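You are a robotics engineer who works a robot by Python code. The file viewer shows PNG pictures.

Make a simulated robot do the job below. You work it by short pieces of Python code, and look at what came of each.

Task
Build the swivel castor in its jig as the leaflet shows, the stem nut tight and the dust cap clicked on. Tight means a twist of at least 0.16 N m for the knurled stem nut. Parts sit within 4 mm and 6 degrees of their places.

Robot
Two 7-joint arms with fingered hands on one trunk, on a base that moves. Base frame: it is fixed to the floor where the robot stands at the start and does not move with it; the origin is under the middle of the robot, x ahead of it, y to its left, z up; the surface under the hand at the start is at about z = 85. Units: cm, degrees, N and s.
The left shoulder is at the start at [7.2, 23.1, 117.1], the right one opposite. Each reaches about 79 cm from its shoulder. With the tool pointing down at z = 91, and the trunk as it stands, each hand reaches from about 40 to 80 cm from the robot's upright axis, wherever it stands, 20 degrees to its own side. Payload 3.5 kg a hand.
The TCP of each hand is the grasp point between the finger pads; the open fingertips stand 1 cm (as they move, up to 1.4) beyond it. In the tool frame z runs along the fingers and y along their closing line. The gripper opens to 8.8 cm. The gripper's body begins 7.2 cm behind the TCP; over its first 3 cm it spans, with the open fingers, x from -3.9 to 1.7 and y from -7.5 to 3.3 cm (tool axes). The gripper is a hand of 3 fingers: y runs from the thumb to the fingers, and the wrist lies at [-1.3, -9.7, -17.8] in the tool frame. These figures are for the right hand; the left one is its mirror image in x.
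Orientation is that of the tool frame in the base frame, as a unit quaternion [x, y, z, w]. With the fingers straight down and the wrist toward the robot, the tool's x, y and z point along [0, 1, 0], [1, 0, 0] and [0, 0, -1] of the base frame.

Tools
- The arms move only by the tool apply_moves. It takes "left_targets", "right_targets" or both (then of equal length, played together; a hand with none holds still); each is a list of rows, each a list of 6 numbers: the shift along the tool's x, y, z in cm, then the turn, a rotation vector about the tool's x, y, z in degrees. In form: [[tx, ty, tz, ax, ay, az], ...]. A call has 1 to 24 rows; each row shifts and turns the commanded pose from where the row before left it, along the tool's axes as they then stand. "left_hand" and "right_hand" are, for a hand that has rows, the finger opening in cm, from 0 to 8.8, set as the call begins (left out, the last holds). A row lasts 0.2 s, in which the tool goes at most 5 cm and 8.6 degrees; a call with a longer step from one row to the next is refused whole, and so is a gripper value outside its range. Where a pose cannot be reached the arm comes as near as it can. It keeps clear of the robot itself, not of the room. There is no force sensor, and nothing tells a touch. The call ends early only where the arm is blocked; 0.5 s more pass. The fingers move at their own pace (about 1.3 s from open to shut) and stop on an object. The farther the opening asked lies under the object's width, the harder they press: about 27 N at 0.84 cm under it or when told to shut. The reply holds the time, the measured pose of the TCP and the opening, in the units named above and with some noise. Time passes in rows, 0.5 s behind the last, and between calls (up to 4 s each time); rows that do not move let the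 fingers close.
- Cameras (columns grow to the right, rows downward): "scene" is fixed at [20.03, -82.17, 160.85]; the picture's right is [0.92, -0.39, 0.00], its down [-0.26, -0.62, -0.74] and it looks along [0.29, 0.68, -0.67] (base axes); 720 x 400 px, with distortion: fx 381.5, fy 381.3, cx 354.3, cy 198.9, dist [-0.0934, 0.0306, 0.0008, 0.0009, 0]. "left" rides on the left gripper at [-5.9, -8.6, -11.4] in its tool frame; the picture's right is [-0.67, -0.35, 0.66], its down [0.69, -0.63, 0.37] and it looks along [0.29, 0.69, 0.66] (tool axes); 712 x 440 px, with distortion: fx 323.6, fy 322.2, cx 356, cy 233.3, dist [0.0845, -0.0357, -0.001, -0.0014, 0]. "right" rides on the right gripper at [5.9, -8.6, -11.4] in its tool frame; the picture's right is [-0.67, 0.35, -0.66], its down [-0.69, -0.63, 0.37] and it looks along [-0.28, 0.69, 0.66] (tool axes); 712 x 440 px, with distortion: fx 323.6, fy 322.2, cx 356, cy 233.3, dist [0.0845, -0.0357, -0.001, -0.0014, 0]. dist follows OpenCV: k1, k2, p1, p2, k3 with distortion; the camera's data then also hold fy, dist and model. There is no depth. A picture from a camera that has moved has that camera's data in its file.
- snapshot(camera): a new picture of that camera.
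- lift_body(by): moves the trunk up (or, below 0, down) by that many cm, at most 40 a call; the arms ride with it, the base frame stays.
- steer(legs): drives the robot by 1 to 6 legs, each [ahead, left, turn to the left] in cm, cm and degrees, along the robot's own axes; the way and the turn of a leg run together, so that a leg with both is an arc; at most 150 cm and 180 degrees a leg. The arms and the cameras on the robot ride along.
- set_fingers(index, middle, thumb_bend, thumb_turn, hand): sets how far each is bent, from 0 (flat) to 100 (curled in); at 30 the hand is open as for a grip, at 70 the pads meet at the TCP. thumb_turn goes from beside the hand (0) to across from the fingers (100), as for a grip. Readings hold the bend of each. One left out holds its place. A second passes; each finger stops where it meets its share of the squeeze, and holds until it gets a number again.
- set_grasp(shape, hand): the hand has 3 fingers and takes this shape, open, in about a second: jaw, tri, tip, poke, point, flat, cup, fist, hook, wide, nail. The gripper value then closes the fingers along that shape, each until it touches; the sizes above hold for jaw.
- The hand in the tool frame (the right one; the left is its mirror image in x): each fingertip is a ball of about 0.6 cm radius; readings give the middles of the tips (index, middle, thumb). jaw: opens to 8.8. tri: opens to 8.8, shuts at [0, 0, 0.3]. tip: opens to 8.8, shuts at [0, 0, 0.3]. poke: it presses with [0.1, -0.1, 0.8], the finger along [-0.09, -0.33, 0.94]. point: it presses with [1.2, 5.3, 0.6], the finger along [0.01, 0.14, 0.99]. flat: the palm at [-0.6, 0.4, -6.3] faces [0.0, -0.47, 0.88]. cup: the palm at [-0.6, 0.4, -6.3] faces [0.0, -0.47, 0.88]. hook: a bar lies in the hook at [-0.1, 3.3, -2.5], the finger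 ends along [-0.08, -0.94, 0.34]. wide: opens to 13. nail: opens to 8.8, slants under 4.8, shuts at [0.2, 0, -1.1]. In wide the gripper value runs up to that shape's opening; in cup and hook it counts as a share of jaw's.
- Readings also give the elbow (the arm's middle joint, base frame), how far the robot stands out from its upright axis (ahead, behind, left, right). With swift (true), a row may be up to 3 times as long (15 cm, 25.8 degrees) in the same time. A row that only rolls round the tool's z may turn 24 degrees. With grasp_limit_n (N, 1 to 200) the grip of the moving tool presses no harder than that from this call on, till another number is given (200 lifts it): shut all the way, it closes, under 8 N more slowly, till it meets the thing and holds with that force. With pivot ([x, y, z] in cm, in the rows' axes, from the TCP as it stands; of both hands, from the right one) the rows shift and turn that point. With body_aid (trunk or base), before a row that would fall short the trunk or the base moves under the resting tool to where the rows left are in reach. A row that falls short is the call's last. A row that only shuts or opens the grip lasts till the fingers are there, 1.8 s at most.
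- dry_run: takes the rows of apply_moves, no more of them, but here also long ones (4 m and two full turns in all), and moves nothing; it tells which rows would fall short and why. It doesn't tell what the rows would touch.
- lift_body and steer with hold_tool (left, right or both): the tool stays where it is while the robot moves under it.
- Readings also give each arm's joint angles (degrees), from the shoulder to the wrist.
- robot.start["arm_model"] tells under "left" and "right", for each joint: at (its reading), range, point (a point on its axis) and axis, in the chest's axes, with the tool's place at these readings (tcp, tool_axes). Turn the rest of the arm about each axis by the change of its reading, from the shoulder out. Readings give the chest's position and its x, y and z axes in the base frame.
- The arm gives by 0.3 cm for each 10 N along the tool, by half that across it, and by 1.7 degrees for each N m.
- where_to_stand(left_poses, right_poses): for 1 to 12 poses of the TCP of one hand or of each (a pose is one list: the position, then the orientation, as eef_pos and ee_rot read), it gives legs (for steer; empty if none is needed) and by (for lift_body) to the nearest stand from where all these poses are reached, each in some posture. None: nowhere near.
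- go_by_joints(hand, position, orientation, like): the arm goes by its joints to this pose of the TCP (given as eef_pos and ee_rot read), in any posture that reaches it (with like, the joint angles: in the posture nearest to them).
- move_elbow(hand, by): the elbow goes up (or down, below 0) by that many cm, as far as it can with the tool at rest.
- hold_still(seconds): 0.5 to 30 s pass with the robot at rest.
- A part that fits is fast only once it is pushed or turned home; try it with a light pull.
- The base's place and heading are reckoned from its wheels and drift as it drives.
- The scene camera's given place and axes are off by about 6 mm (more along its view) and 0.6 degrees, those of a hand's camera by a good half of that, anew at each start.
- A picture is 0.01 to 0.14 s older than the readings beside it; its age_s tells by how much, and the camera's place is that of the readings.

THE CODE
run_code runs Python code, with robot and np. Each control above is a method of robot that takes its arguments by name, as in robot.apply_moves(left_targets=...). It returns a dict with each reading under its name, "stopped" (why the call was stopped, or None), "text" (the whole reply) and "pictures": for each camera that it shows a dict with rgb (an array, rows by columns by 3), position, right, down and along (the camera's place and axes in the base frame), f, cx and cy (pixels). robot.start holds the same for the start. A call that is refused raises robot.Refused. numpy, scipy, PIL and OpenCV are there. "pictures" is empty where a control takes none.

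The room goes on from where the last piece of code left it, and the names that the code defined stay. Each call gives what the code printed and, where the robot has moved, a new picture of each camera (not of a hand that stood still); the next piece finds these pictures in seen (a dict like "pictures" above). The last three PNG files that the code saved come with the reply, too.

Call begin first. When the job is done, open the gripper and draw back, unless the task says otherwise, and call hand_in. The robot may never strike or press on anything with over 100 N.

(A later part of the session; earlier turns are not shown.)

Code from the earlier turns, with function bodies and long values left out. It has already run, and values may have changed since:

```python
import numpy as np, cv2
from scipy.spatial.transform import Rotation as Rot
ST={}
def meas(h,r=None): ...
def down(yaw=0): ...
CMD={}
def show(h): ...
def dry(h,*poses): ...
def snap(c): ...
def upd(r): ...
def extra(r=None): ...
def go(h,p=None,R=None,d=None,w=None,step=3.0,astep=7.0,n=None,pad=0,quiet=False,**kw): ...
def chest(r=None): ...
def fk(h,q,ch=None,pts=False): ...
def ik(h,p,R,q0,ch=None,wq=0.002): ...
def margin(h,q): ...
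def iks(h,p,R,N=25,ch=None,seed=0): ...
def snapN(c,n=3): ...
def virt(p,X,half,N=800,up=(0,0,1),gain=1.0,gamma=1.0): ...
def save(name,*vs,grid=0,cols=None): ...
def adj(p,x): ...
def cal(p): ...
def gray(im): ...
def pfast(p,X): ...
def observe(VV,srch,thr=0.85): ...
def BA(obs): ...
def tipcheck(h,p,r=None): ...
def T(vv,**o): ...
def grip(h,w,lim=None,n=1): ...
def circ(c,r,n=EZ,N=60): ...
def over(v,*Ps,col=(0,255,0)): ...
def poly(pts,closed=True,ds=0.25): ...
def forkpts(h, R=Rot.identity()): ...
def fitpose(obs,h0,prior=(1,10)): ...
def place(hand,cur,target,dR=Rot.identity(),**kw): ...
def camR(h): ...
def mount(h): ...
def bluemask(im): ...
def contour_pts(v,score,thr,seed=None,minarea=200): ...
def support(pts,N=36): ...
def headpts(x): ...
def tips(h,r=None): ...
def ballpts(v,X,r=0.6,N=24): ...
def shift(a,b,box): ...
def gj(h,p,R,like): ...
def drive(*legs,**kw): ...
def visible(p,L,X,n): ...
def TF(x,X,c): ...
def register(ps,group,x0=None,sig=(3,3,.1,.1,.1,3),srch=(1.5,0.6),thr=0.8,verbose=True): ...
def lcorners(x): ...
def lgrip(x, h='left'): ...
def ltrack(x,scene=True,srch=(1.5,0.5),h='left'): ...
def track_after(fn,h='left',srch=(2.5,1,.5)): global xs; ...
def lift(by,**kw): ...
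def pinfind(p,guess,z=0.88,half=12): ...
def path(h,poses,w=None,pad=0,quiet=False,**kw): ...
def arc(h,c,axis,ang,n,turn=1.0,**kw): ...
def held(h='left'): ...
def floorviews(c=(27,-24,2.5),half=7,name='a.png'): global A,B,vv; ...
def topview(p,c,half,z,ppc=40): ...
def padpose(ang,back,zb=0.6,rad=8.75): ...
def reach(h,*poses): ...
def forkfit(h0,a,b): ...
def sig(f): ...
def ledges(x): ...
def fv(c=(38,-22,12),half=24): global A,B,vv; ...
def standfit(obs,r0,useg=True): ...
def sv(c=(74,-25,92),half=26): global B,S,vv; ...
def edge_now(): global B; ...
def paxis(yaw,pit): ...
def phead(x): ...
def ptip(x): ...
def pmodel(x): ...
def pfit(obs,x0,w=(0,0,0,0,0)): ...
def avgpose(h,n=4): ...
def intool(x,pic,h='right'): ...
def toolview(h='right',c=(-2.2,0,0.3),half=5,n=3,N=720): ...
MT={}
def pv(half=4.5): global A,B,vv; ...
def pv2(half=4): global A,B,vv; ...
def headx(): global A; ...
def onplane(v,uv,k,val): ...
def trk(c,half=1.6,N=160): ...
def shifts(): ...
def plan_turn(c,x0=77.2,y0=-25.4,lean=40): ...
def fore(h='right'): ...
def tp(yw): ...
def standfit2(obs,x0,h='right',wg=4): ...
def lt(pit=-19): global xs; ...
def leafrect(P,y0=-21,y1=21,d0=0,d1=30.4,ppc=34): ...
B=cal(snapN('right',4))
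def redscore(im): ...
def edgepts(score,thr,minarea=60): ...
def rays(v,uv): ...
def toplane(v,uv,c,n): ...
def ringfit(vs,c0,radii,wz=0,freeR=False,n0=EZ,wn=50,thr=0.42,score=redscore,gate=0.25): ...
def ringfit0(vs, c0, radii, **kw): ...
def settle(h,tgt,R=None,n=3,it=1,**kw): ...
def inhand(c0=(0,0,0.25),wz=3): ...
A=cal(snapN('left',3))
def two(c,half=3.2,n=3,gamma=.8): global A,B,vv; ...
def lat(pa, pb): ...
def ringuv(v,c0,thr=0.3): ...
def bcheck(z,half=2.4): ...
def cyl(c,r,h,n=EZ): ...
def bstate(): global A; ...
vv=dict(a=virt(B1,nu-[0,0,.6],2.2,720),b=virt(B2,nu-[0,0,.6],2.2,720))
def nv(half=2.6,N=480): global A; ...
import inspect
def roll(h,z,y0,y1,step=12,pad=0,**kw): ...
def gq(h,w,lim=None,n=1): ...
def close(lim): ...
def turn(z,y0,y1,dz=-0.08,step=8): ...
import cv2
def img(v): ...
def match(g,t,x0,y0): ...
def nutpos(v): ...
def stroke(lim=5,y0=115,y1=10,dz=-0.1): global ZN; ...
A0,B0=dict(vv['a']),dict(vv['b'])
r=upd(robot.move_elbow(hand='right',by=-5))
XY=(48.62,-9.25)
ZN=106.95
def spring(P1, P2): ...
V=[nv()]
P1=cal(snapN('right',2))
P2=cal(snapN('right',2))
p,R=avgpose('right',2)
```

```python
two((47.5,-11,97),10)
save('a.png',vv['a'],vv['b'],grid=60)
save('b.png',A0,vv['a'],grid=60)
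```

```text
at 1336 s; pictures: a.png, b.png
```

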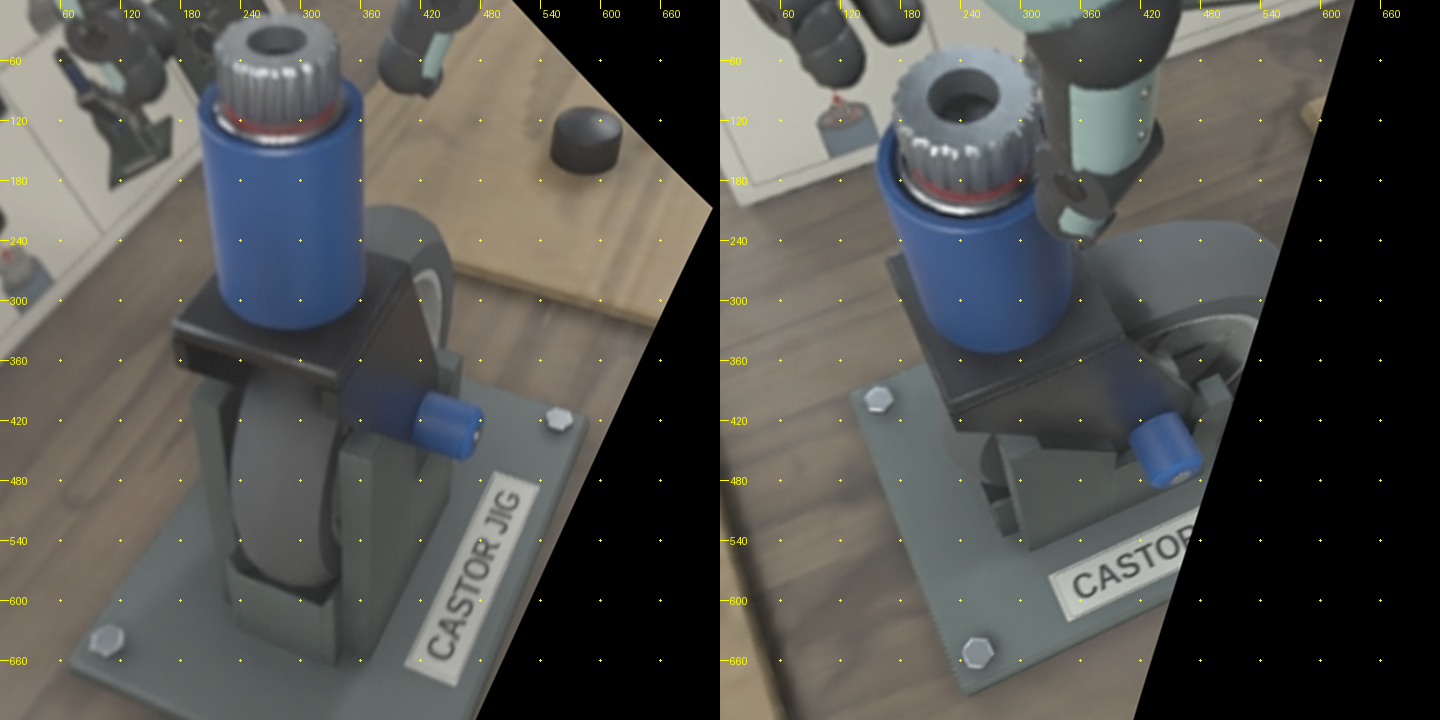

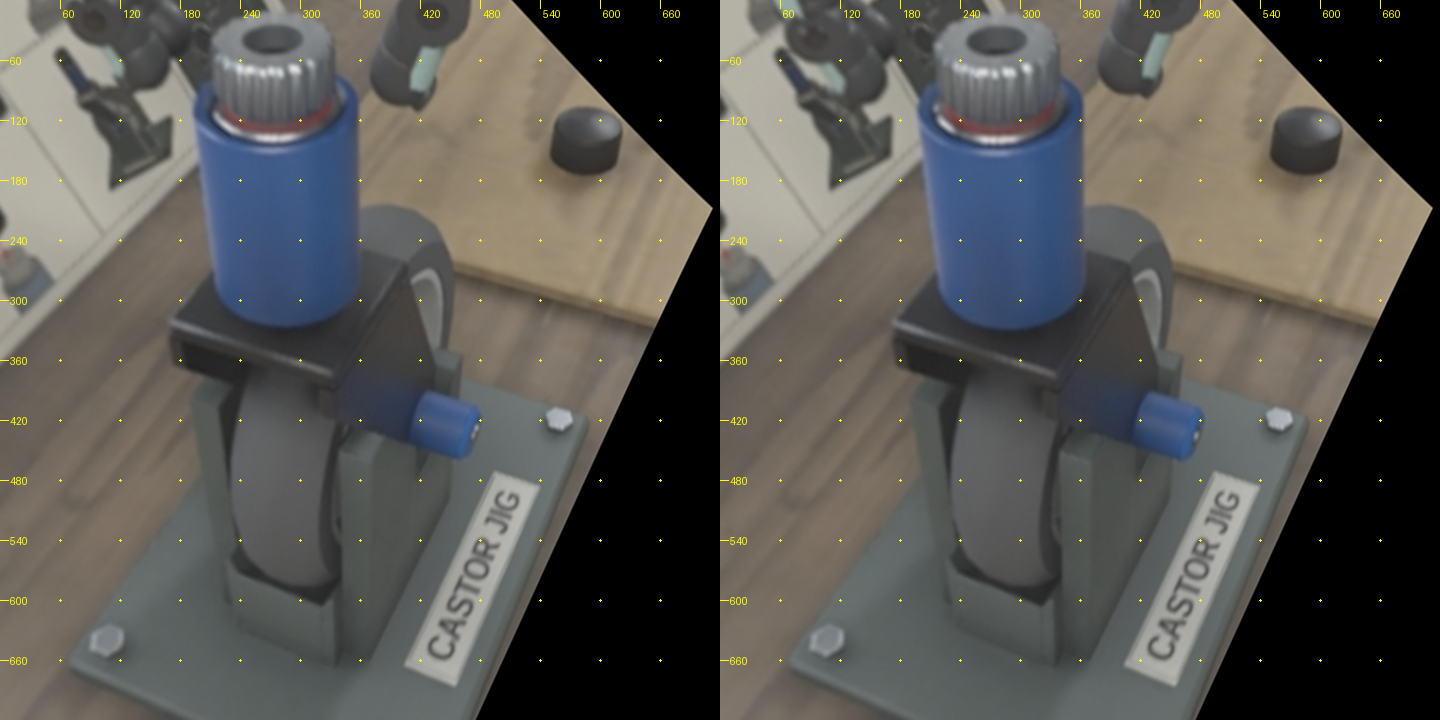

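```python
XY=(48.58,-9.25);ZN=107.0
roll('right',ZN,20,42,step=8)
close(20);held('right');show('right')
go('right',(XY[0],XY[1],ZN-0.25),down(42),step=0.1,quiet=True);show('right')
V=[];PR=[];LOG=[]
def tv(P):
    Q=dict(P);Q['position'],Q['right'],Q['down'],Q['along']=MT['right']
    return virt(Q,(0,0,0.4),1.9,320,up=(0,0,-1),gamma=.85)
def rec(y):
    global A
    A=cal(snapN('left',2));P=cal(snapN('right',2));PR.append(P)
    V.append((virt(A,(48.6,-9.3,106.6),1.9,320,gamma=.8),tv(P)))
    p,R=meas('right');print(y,np.round(p-CMD['right'][0],2),np.round((R*CMD['right'][1].inv()).as_rotvec(degrees=True),2),ST['r']['right_fingertips'])
rec(42)
for y in (39,36,33,30,27):
    go('right',(XY[0],XY[1],ZN-0.25),down(y),astep=1.6,quiet=True);rec(y)
save('a.png',*[v[0] for v in V],*[v[1] for v in V],cols=6)
for i in range(1,len(PR)): print(spring(PR[i],PR[i-1]))
```

```text
tips [[0.64, 1.31, 0.45], [-0.83, 1.44, 0.28], [0.02, -1.64, 0.21]] w 1.6
right t 1339.9 pos [ 48.71  -9.32 107.04] err [ 0.13 -0.07  0.04] rerr [-0.  -0.4  0.5] w 1.6 J [72.2, 42.0, -64.3, 108.5, 79.2, -77.2, 62.9]
right t 1340.8 pos [ 48.63  -9.22 107.15] err [0.05 0.03 0.4 ] rerr [-0.  -0.4  0.5] w 1.6 J [72.1, 41.9, -64.3, 108.3, 79.0, -77.1, 62.8]
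42 [0.05 0.03 0.4 ] [-0.04 -0.36  0.46] [[0.64, 1.31, 0.45], [-0.83, 1.44, 0.28], [-0.13, -1.6, 0.19]]
39 [0.03 0.01 0.4 ] [-0.05 -0.1   0.59] [[0.64, 1.31, 0.45], [-0.84, 1.43, 0.24], [-0.13, -1.6, 0.19]]
36 [0.03 0.02 0.4 ] [ 0.15 -0.21  0.77] [[0.75, 1.36, 0.26], [-0.84, 1.43, 0.24], [-0.18, -1.6, 0.18]]
33 [0.01 0.01 0.37] [-0.2   0.11  0.54] [[0.69, 1.15, 0.24], [-0.82, 1.41, 0.31], [-0.18, -1.6, 0.18]]
30 [ 0.02 -0.01  0.35] [-0.2   0.11  1.08] [[0.69, 1.15, 0.24], [-0.82, 1.41, 0.31], [-0.22, -1.66, 0.24]]
27 [ 0.13 -0.07  0.27] [ 0.1  -0.06  0.74] [[0.86, 1.19, 0.27], [-0.82, 1.41, 0.31], [-0.22, -1.66, 0.24]]
(array([-0.82, -0.29,  2.61]), np.int64(170), 0.299)
(array([-0.75, -0.18,  2.48]), np.int64(164), 0.284)
(array([-0.76, -0.39,  3.14]), np.int64(155), 0.412)
(array([-0.54, -0.17,  2.14]), np.int64(189), 0.22)
(array([-1.03,  0.08,  3.23]), np.int64(151), 0.295)
at 1344 s; pictures: scene, right, a.png
```

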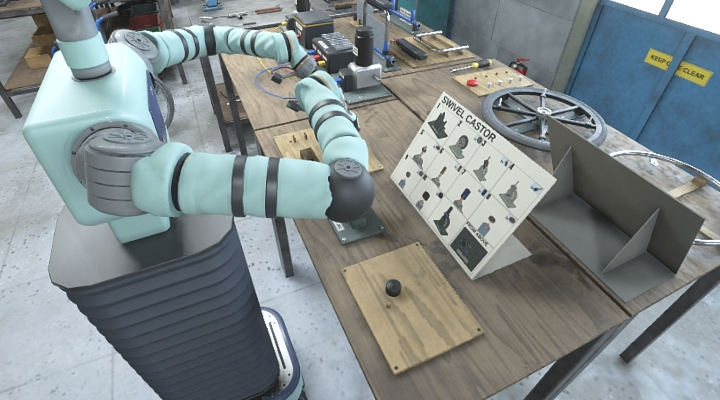

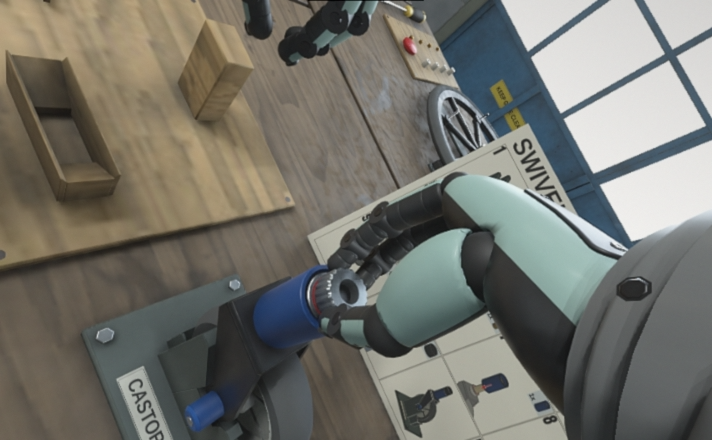

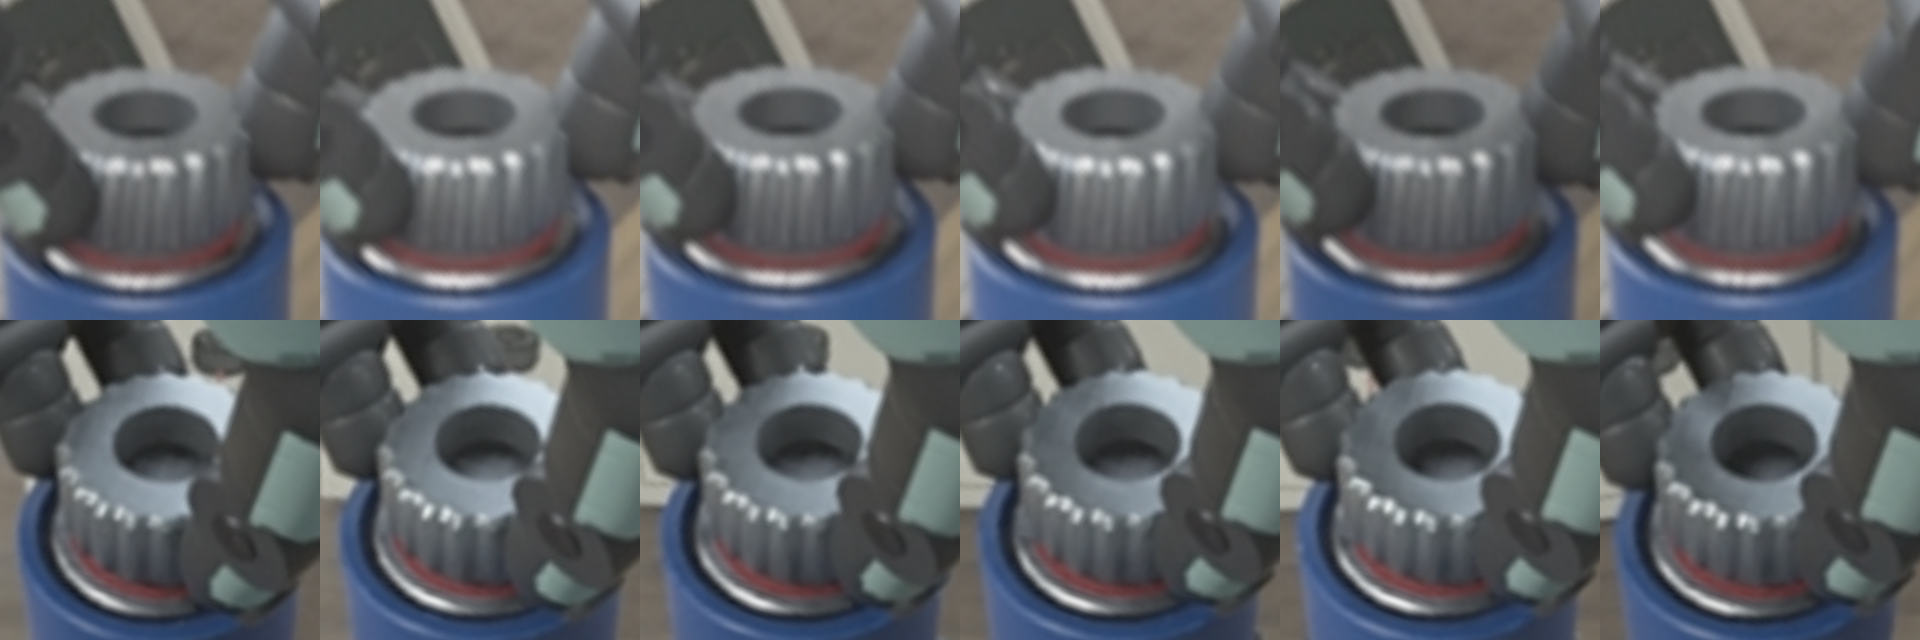

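```python
V=[];PR=[]
for y in (24,21,18,15,12,9):
    go('right',(XY[0],XY[1],ZN-0.25),down(y),astep=1.6,quiet=True);rec(y)
save('a.png',*[v[0] for v in V],*[v[1] for v in V],cols=6)
save('b.png',A0,virt(A,(47.5,-11,97),10,720,gamma=.8),grid=60)
```

```text
24 [ 0.15 -0.08  0.26] [ 0.1  -0.06  0.75] [[0.89, 1.08, 0.26], [-0.82, 1.41, 0.31], [-0.22, -1.66, 0.24]]
21 [ 0.13 -0.08  0.24] [ 0.03 -0.16  1.08] [[0.89, 1.08, 0.26], [-0.82, 1.41, 0.31], [-0.22, -1.66, 0.24]]
18 [ 0.16 -0.1   0.25] [-0.04 -0.25  1.12] [[0.89, 1.08, 0.26], [-0.67, 1.34, 0.28], [-0.19, -1.64, 0.22]]
15 [ 0.15 -0.1   0.25] [-0.07 -0.09  1.01] [[0.89, 1.08, 0.26], [-0.72, 1.45, 0.27], [-0.14, -1.55, 0.21]]
12 [-0.01 -0.02  0.27] [-0.07 -0.09  0.5 ] [[0.62, 0.36, 0.14], [-0.81, 0.41, -0.01], [0.97, 0.1, -0.3]]
9 [0.27 0.06 0.24] [-0.25  0.06  0.66] [[0.57, 0.28, 0.1], [-0.75, 0.0, -0.1], [1.0, 0.16, -0.13]]
at 1349 s; pictures: scene, right, a.png, b.png
```

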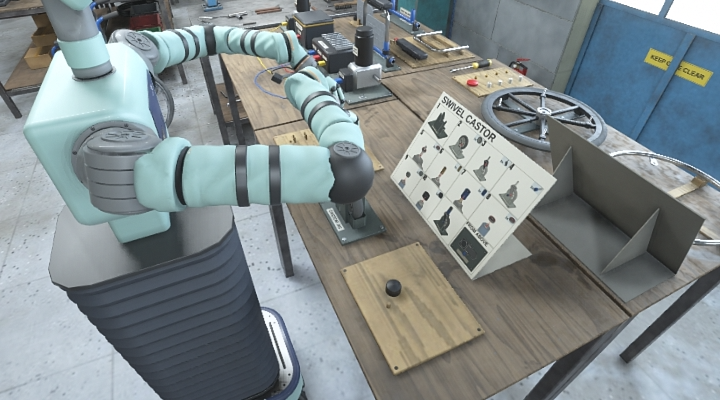

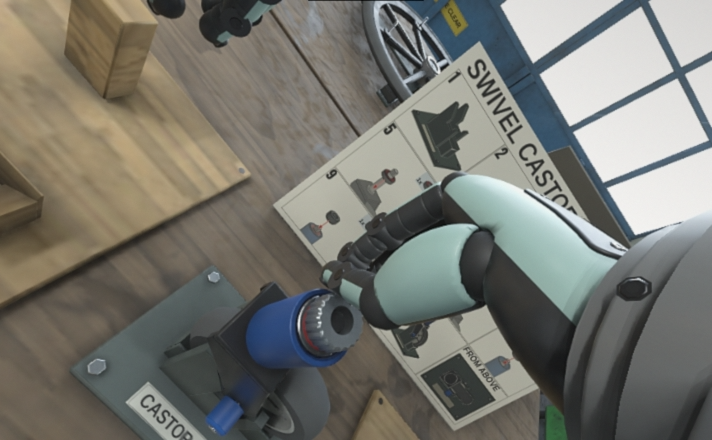

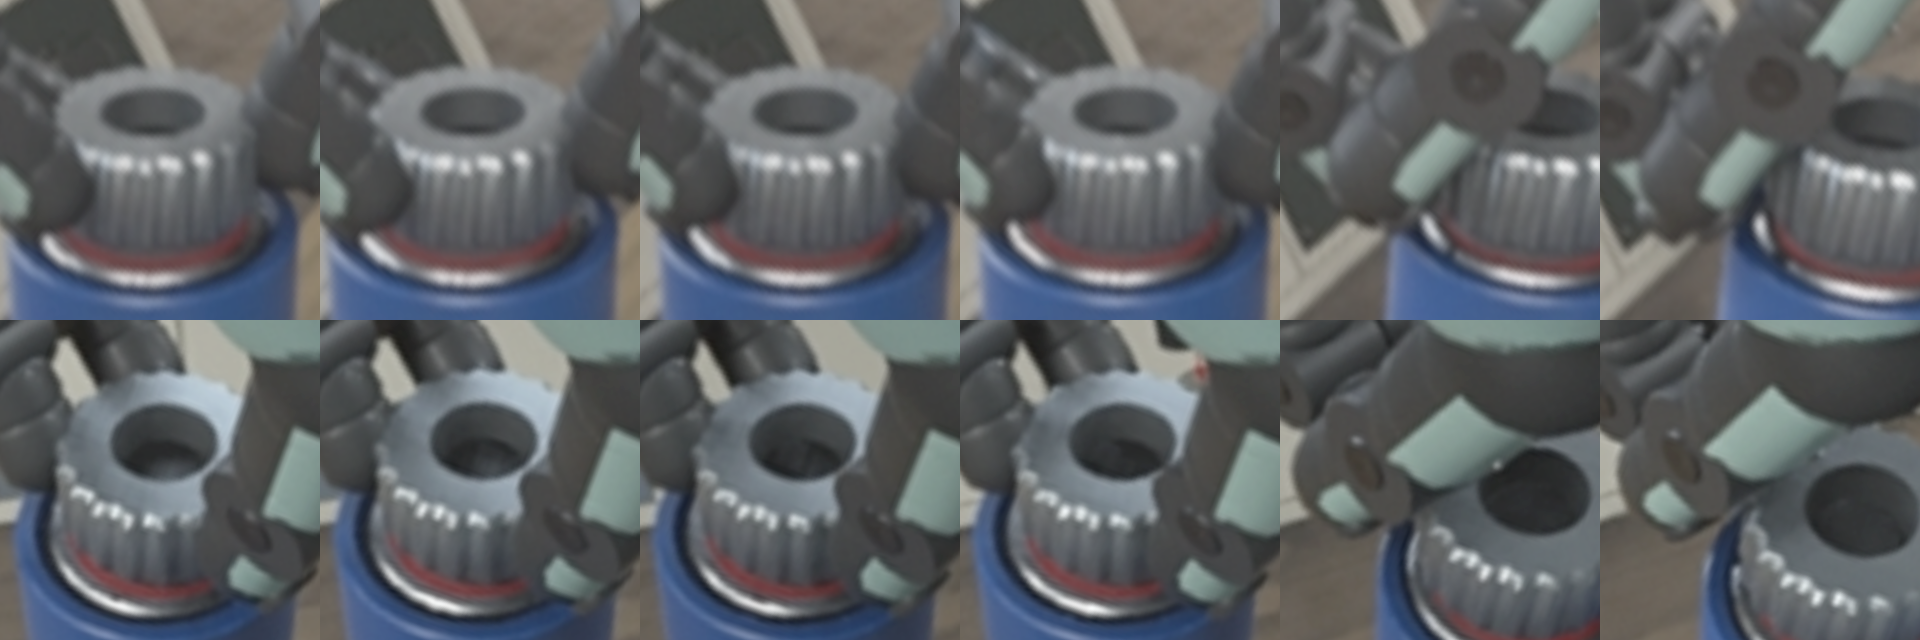

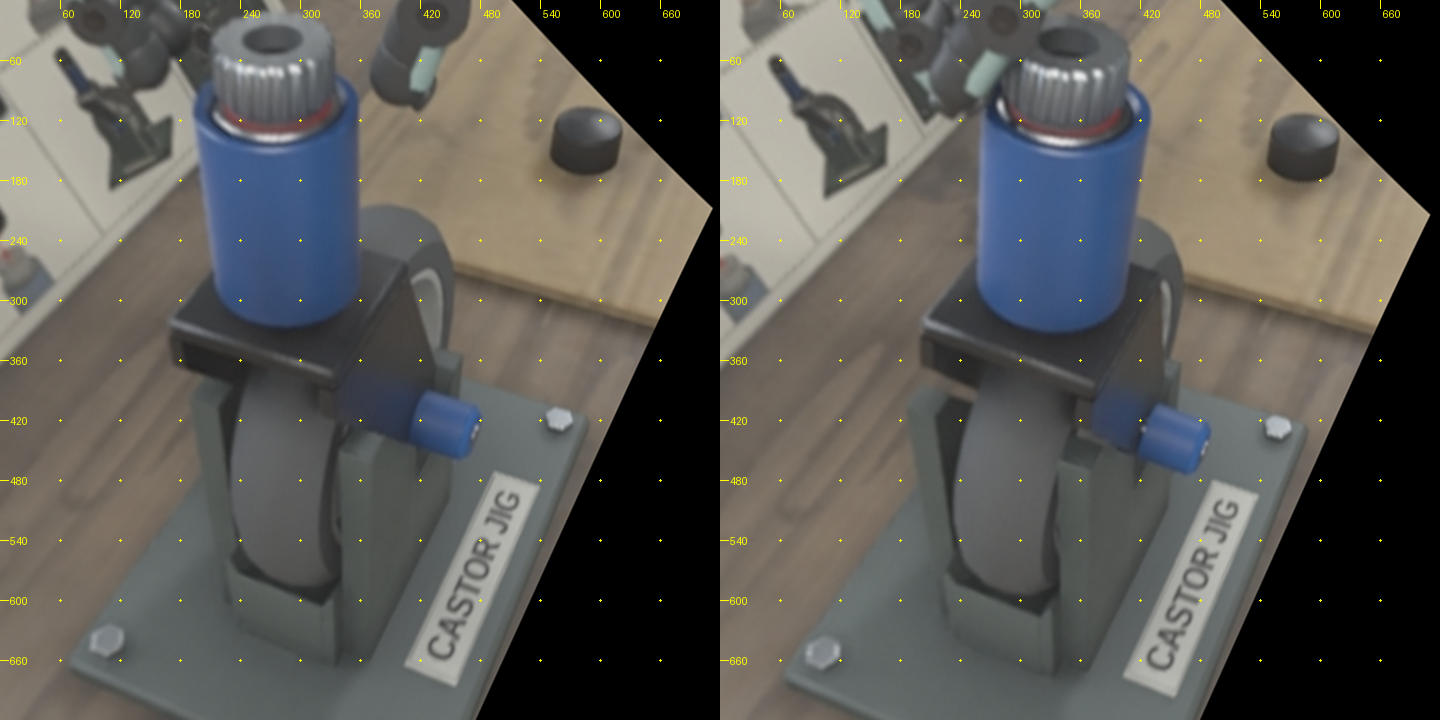

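```python
V=[]
def wv():
    global A
    A=cal(snapN('left',2));return virt(A,(47.5,-11,98),11,480,gamma=.8)
p0=CMD['right'][0].copy();Rc=down(9);ty=Rc.apply([0,1,0])
print(ty)
for k in (0.5,1.0,1.5,2.2):
    go('right',p0+k*ty+np.array([0,0,0.25+0.05*k]),Rc,step=0.12,quiet=True);show('right');held('right');V.append(wv())
save('a.png',*V,cols=4,grid=40)
```

```text
[0.988 0.156 0.   ]
right t 1351.1 pos [ 49.19  -9.33 107.23] err [ 0.12 -0.16  0.2 ] rerr [-0.2 -0.   0.7] w 0.0 J [78.4, 36.3, -70.4, 109.1, 78.2, -101.2, 111.3]
   tips [[0.91, -0.15, 0.18], [-0.79, -0.39, -0.16], [0.19, 0.58, -0.23]] w 0.0
Traceback (most recent call last):
  File "code236", line 8, in <module>
    go('right',p0+k*ty+np.array([0,0,0.25+0.05*k]),Rc,step=0.12,quiet=True);show('right');held('right');V.append(wv())
                                                                                                                 ~~^^
  File "code236", line 4, in wv
    A=cal(snapN('left',2));return virt(A,(47.5,-11,98),11,480,gamma=.8)
          ~~~~~^^^^^^^^^^
TypeError: 'scipy.spatial.transform._rotation.Rotation' object is not callable
at 1351 s; pictures: scene, right
```

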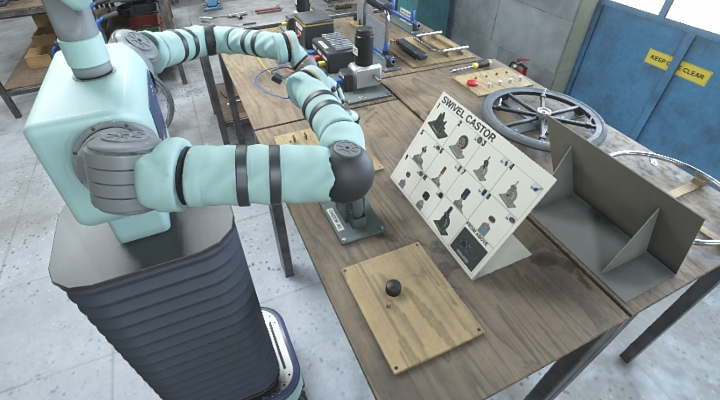

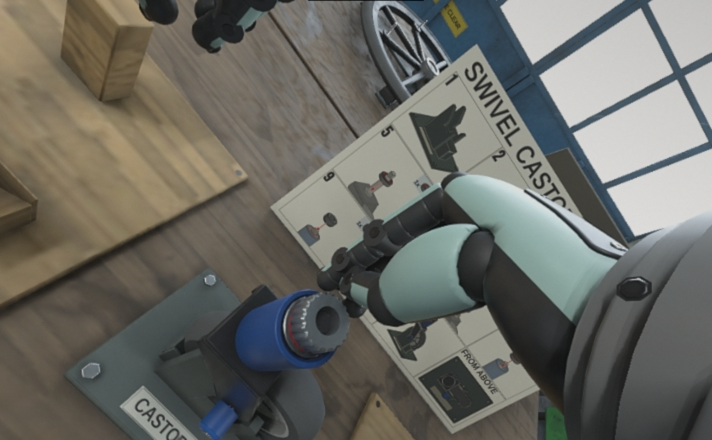

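```python
import dis
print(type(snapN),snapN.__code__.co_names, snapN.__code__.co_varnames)
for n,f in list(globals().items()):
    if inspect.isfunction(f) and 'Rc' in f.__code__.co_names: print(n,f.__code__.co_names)
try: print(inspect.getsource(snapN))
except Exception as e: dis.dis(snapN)
```

```text
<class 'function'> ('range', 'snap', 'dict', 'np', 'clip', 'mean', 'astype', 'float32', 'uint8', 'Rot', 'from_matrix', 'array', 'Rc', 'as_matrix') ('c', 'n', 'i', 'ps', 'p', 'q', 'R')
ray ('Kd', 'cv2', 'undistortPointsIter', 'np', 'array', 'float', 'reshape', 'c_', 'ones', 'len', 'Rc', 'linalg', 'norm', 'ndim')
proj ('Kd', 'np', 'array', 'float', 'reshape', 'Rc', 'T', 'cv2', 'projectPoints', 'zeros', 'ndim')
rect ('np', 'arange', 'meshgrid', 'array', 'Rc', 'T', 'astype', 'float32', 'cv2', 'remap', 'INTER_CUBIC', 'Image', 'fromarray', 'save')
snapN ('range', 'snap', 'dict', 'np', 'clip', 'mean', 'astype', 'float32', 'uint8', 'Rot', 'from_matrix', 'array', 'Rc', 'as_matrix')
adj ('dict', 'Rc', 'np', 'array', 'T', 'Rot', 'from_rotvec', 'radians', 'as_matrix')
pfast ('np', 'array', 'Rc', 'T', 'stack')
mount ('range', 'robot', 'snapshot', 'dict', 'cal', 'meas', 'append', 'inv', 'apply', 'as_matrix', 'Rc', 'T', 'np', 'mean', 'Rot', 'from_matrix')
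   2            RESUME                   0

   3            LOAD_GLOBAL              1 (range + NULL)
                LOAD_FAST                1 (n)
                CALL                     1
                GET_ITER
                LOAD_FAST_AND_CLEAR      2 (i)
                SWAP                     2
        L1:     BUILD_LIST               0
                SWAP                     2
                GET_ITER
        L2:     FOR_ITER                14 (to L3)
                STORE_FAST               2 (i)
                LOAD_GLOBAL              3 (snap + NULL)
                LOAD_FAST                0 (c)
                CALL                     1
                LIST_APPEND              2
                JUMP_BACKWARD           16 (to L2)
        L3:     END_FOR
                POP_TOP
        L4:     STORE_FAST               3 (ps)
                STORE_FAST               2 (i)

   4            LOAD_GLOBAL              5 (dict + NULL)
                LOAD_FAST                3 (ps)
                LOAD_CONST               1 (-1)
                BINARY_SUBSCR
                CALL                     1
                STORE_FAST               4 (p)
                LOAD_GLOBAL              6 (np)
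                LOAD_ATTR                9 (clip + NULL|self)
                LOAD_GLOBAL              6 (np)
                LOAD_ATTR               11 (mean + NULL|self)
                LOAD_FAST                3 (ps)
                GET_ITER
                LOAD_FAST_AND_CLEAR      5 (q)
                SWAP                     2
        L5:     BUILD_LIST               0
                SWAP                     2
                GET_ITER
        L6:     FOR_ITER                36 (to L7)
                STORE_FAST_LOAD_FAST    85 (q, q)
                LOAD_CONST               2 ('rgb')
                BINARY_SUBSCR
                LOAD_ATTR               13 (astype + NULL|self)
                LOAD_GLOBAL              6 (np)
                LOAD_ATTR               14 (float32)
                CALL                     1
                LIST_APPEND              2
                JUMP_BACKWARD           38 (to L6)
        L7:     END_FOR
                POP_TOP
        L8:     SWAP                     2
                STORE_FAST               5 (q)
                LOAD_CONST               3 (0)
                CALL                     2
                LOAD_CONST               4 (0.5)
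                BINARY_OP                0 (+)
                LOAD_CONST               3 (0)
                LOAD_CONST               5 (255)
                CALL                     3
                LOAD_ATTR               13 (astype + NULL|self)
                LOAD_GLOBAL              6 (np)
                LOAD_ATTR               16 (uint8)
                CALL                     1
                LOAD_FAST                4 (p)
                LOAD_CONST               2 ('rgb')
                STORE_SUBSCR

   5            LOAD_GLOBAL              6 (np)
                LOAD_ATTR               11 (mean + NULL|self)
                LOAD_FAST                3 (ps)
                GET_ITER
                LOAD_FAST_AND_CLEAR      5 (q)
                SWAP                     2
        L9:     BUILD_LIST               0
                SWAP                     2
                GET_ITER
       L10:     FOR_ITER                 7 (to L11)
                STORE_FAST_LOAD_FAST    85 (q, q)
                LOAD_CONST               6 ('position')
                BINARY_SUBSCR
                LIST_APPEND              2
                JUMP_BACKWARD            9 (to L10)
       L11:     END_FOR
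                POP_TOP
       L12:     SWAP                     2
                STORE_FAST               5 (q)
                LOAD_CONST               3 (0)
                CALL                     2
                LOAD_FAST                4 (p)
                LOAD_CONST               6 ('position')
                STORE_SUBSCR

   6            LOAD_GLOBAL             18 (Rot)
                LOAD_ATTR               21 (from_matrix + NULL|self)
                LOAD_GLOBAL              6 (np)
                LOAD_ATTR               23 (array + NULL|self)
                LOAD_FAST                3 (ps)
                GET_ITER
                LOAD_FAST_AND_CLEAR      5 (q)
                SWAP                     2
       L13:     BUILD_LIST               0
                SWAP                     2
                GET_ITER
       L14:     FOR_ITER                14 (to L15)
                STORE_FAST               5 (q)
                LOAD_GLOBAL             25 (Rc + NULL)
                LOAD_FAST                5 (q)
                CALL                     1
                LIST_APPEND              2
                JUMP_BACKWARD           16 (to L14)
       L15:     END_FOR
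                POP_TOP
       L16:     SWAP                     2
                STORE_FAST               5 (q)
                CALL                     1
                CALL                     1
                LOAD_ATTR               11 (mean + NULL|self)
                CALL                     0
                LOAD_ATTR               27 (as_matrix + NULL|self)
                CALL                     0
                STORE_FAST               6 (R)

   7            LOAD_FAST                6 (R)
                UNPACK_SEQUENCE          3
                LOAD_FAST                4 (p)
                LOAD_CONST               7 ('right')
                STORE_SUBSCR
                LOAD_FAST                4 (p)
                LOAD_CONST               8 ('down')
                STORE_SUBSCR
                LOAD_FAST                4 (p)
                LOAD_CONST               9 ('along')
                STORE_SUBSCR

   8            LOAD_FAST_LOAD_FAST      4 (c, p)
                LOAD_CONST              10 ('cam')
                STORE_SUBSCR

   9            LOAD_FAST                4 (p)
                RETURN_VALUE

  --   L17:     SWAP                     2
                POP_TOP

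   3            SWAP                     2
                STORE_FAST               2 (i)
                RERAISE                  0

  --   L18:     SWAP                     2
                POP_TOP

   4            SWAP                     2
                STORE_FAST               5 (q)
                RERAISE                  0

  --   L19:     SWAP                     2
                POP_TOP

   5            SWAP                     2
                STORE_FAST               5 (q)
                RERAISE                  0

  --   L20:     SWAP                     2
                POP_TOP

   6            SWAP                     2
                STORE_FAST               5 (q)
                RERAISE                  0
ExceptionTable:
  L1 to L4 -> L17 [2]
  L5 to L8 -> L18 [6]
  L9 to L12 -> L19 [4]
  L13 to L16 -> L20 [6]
at 1351 s; pictures: none, as the robot has not moved
```

```python
def Rc(p): return np.array([p['right'],p['down'],p['along']],float)
two((47.5,-11,99),10)
save('a.png',vv['a'],vv['b'],grid=60)
```

```text
at 1351 s; pictures: a.png
```

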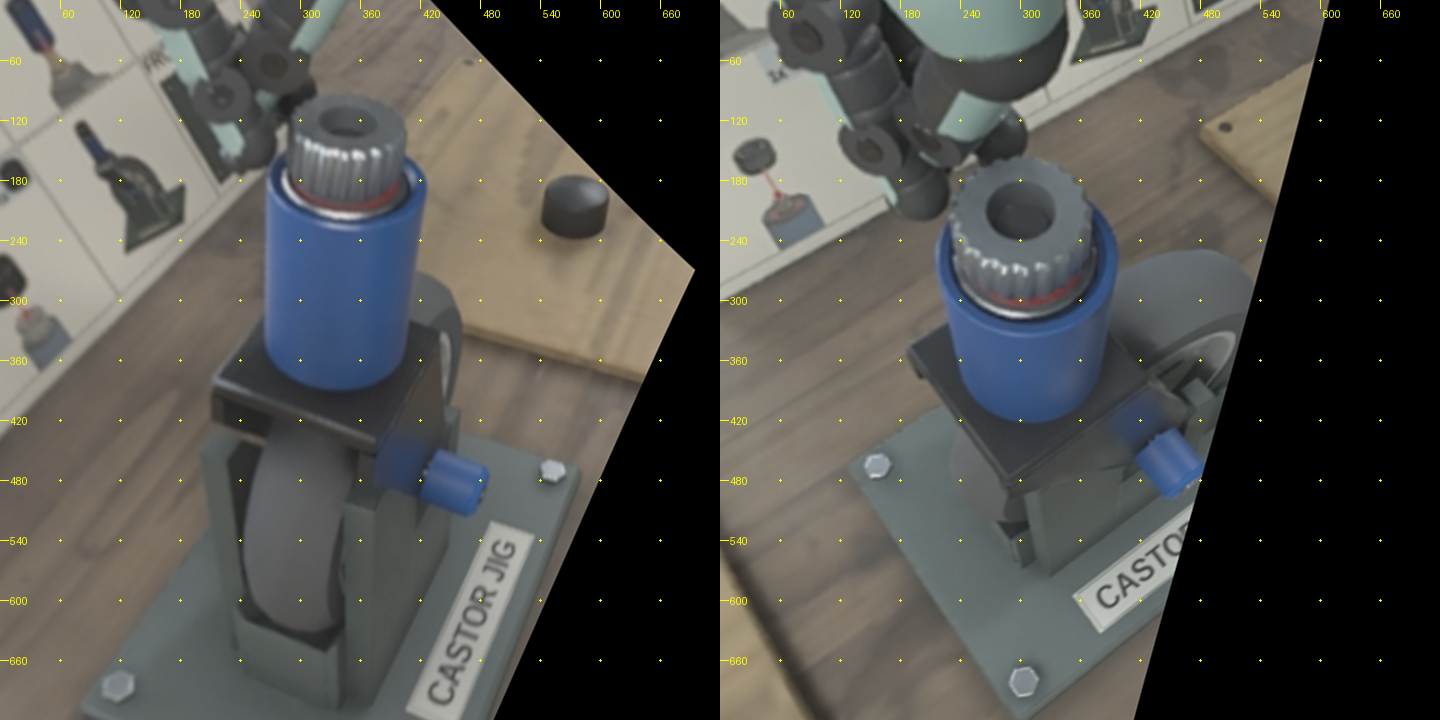

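```python
go('right',CMD['right'][0]+np.array([0.6,0.1,0.5]),down(9),step=0.15,quiet=True)
go('right',CMD['right'][0]+np.array([0.3,0,2.5]),down(9),step=0.6)
two((46.8,-12,94),5)
save('a.png',vv['a'],vv['b'],grid=60)
```

```text
right t 1354.1 pos [ 49.86  -9.2  110.17] err [-0.11 -0.13  0.14] rerr [-0.2 -0.   0.7] w 0.0 J [81.7, 36.8, -68.4, 107.2, 82.7, -102.1, 109.5]
at 1354 s; pictures: scene, right, a.png
```

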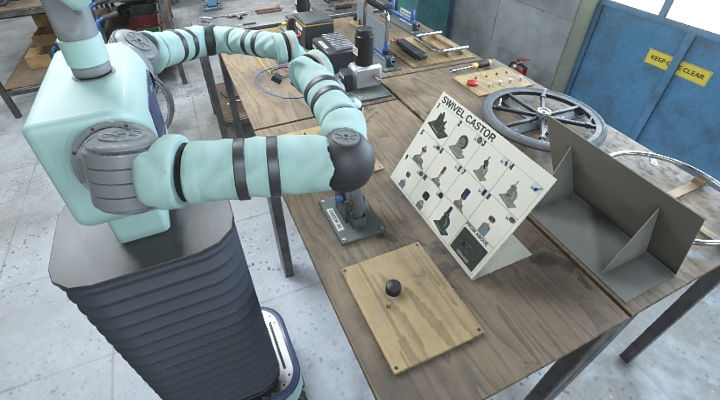

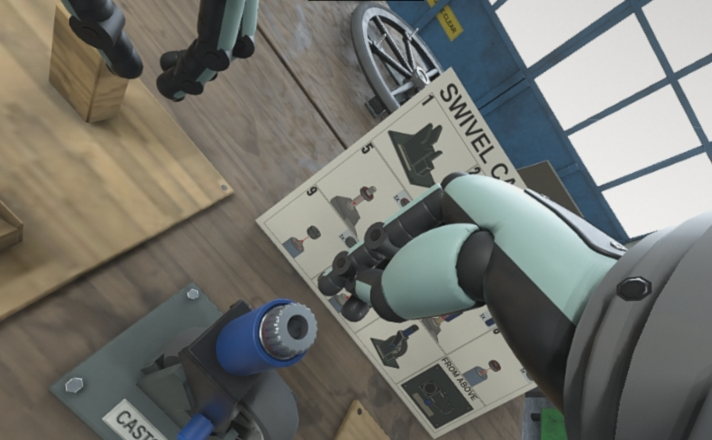

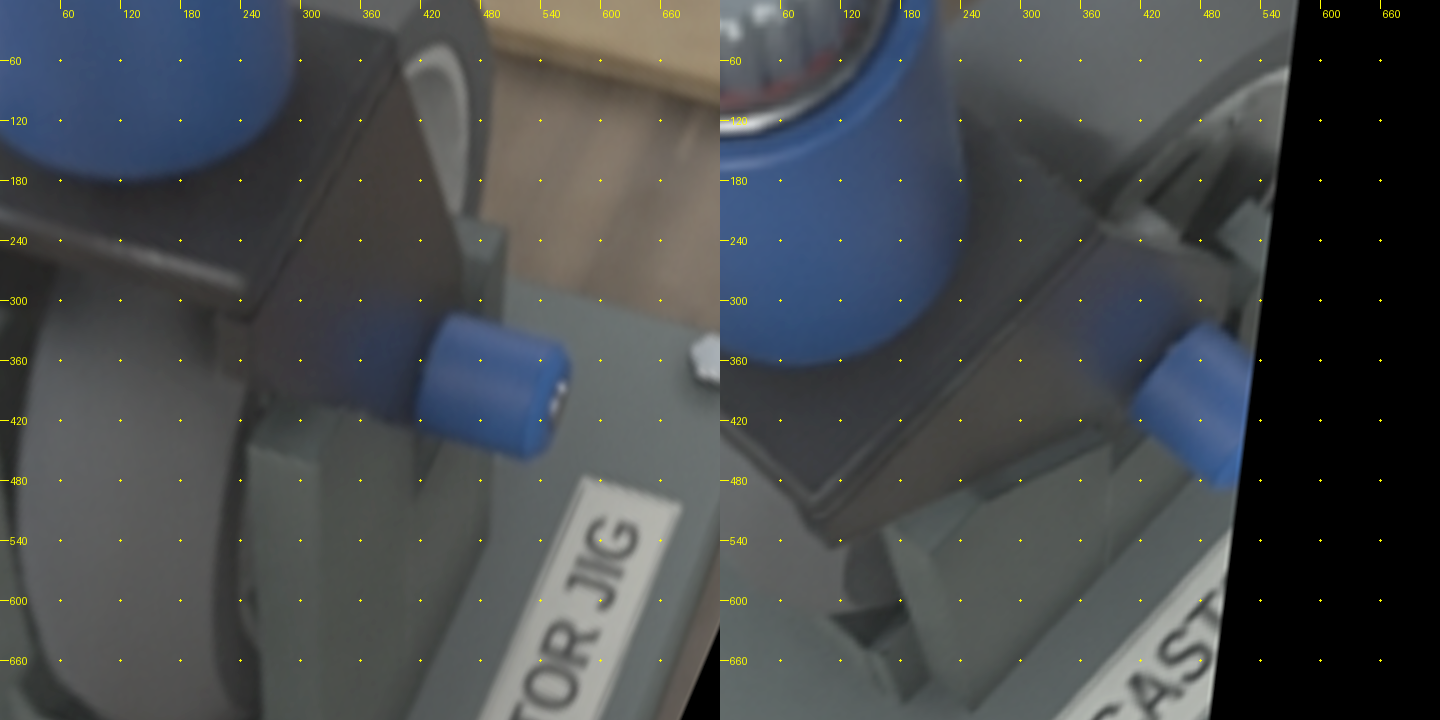

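```python
pp=np.array([49.0,-9.3,111.5])
assert reach('right',*[(pp,down(y)) for y in (9,40,80,122)])
go('right',pp,down(9),quiet=True)
go('right',pp,down(122),astep=8)
two((48.3,-11,97.5),10.5)
print(A['position'],B['position'])
save('a.png',vv['a'],vv['b'],grid=60)
```

```text
right t 1358.4 pos [ 49.08  -9.38 111.7 ] err [ 0.08 -0.08  0.2 ] rerr [ 0.1 -0.1  0.4] w 0.0 J [76.1, 29.1, -50.1, 72.3, 141.9, -108.7, -30.1]
[ 38.814   8.117 117.698] [ 48.689 -20.296 123.396]
at 1358 s; pictures: scene, right, a.png
```

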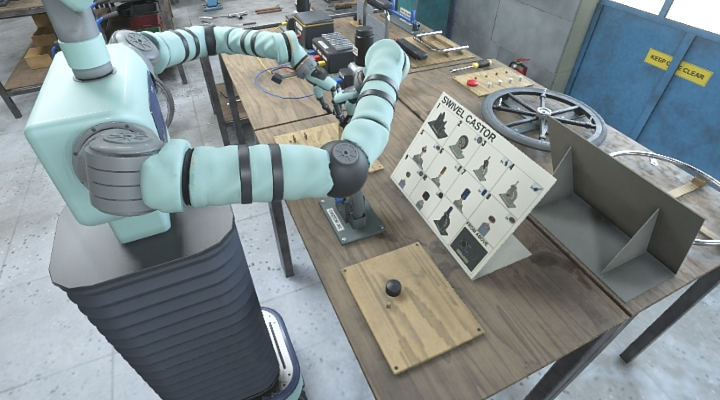

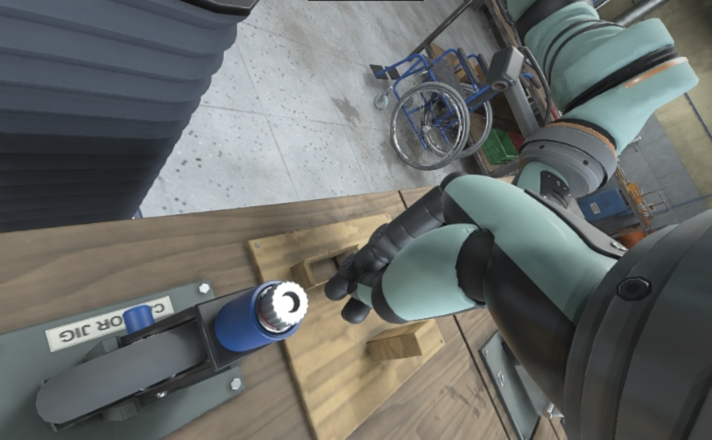

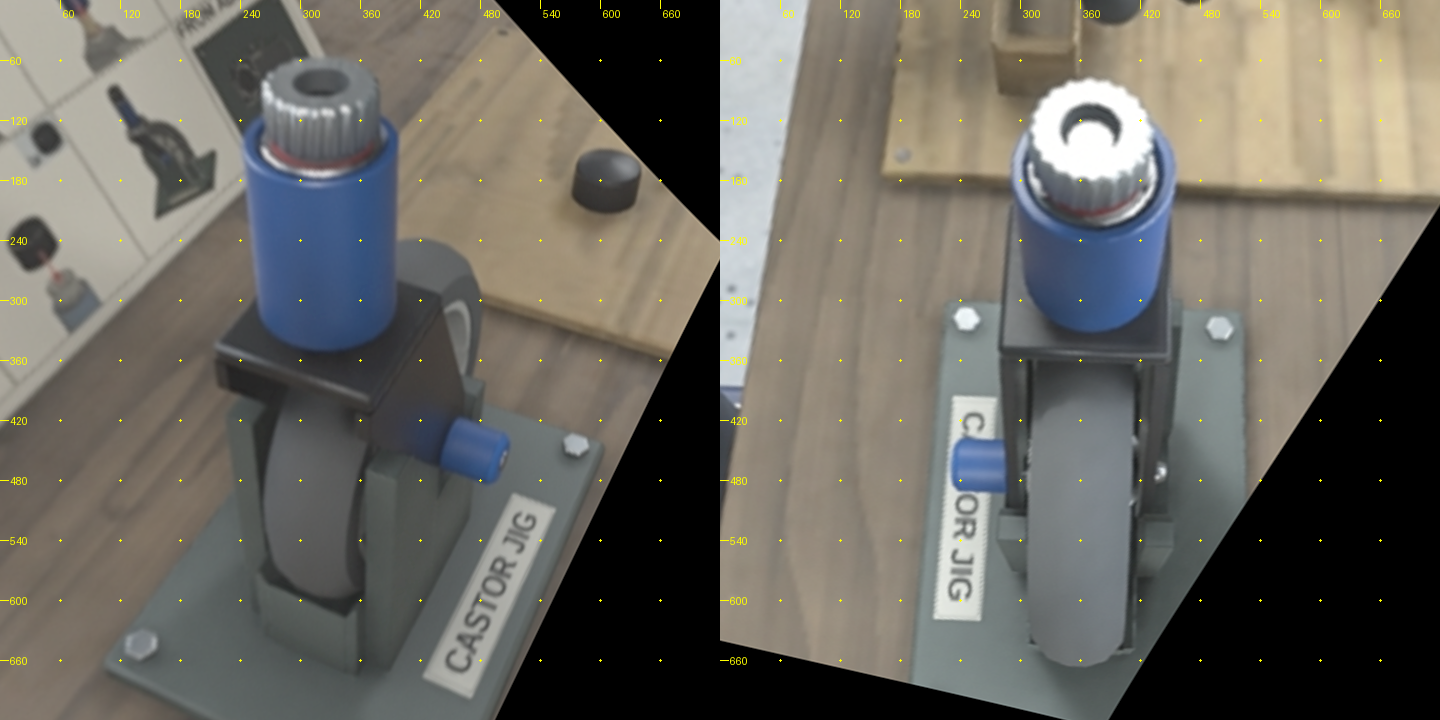

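```python
print('nut top',T(vv,a=(322,82),b=(371,128)))
print('pin end',T(vv,a=(504,459),b=(232,466)))
save('a.png',A0,virt(A,(47.5,-11,97),10,720,gamma=.8),grid=60)
save('b.png',virt(A,(48.3,-12,93.5),5,720,gamma=.7),virt(B,(48.3,-12.5,94),5,720,gamma=.7),grid=60)
```

```text
nut top (array([ 48.45,  -9.45, 107.05]), [0.1, 0.2])
pin end (array([ 44.18, -13.24,  92.91]), [0.5, 0.5])
at 1358 s; pictures: a.png, b.png
```

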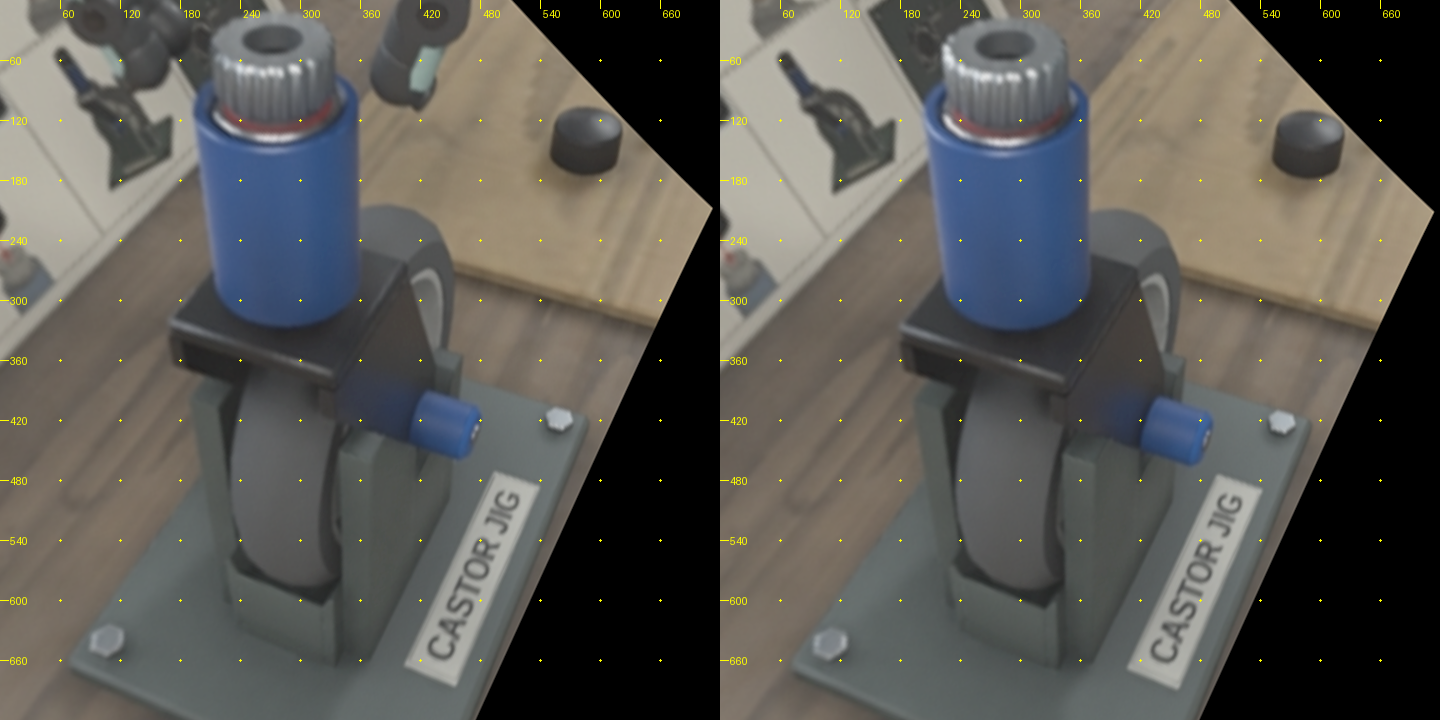

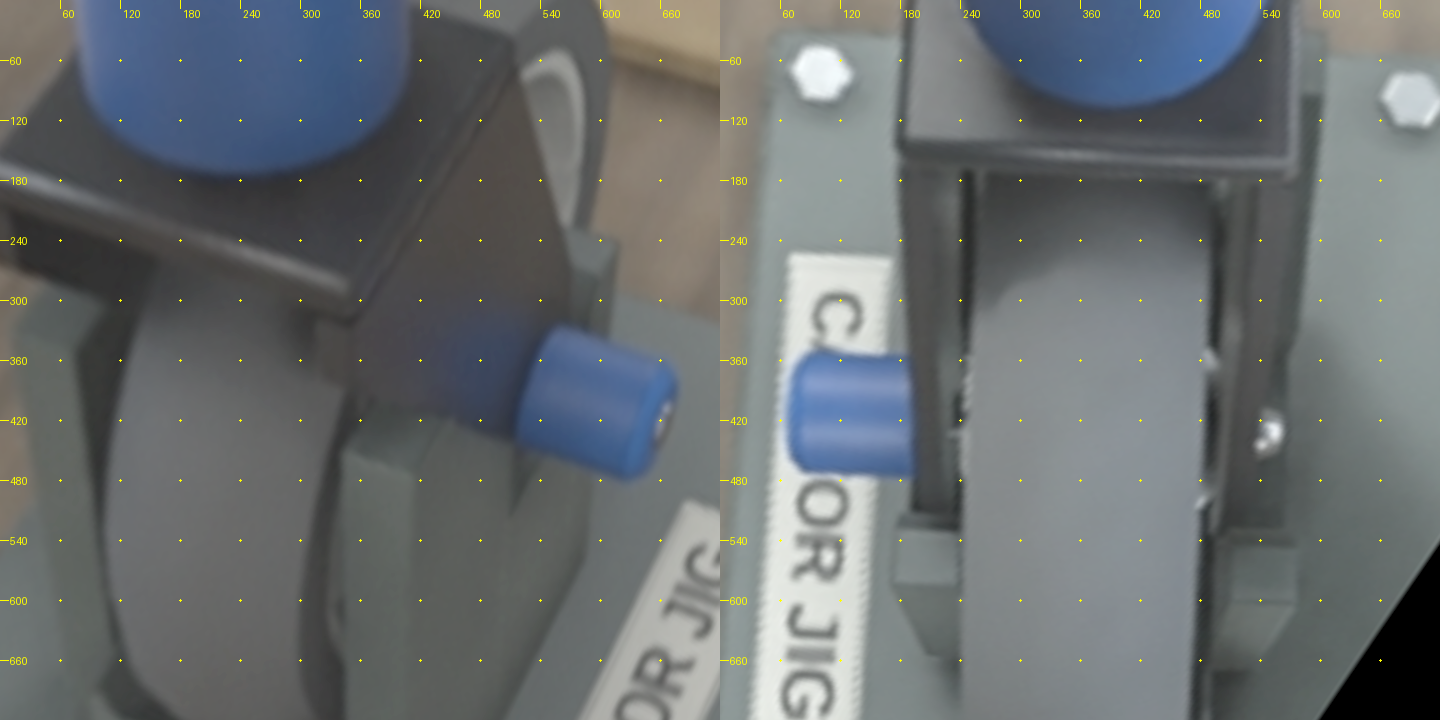

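```python
gq('right',4.4,lim=5)
XY=(48.45,-9.42)
go('right',(XY[0],XY[1],110.5),down(42),astep=8,quiet=True)
go('right',(XY[0],XY[1],108.2),down(42),step=1,quiet=True)
settle('right',(XY[0],XY[1],106.95),down(42),step=0.4)
two((48.45,-9.42,107.0),2.4)
save('a.png',vv['a'],vv['b'],grid=60)
print(CMD['right'][0]);held('right')
```

```text
right t 1365.9 pos [ 48.5   -9.46 106.92] err [ 0.04 -0.06  0.1 ] rerr [0.  0.  0.6] w 4.24 J [69.8, 41.3, -61.6, 108.8, 79.2, -79.5, 62.3]
[ 48.46   -9.4   106.823]
   tips [[0.75, 2.91, 0.35], [-0.86, 2.8, 0.46], [-0.03, -2.77, 0.2]] w 4.24
at 1366 s; pictures: scene, right, a.png
```

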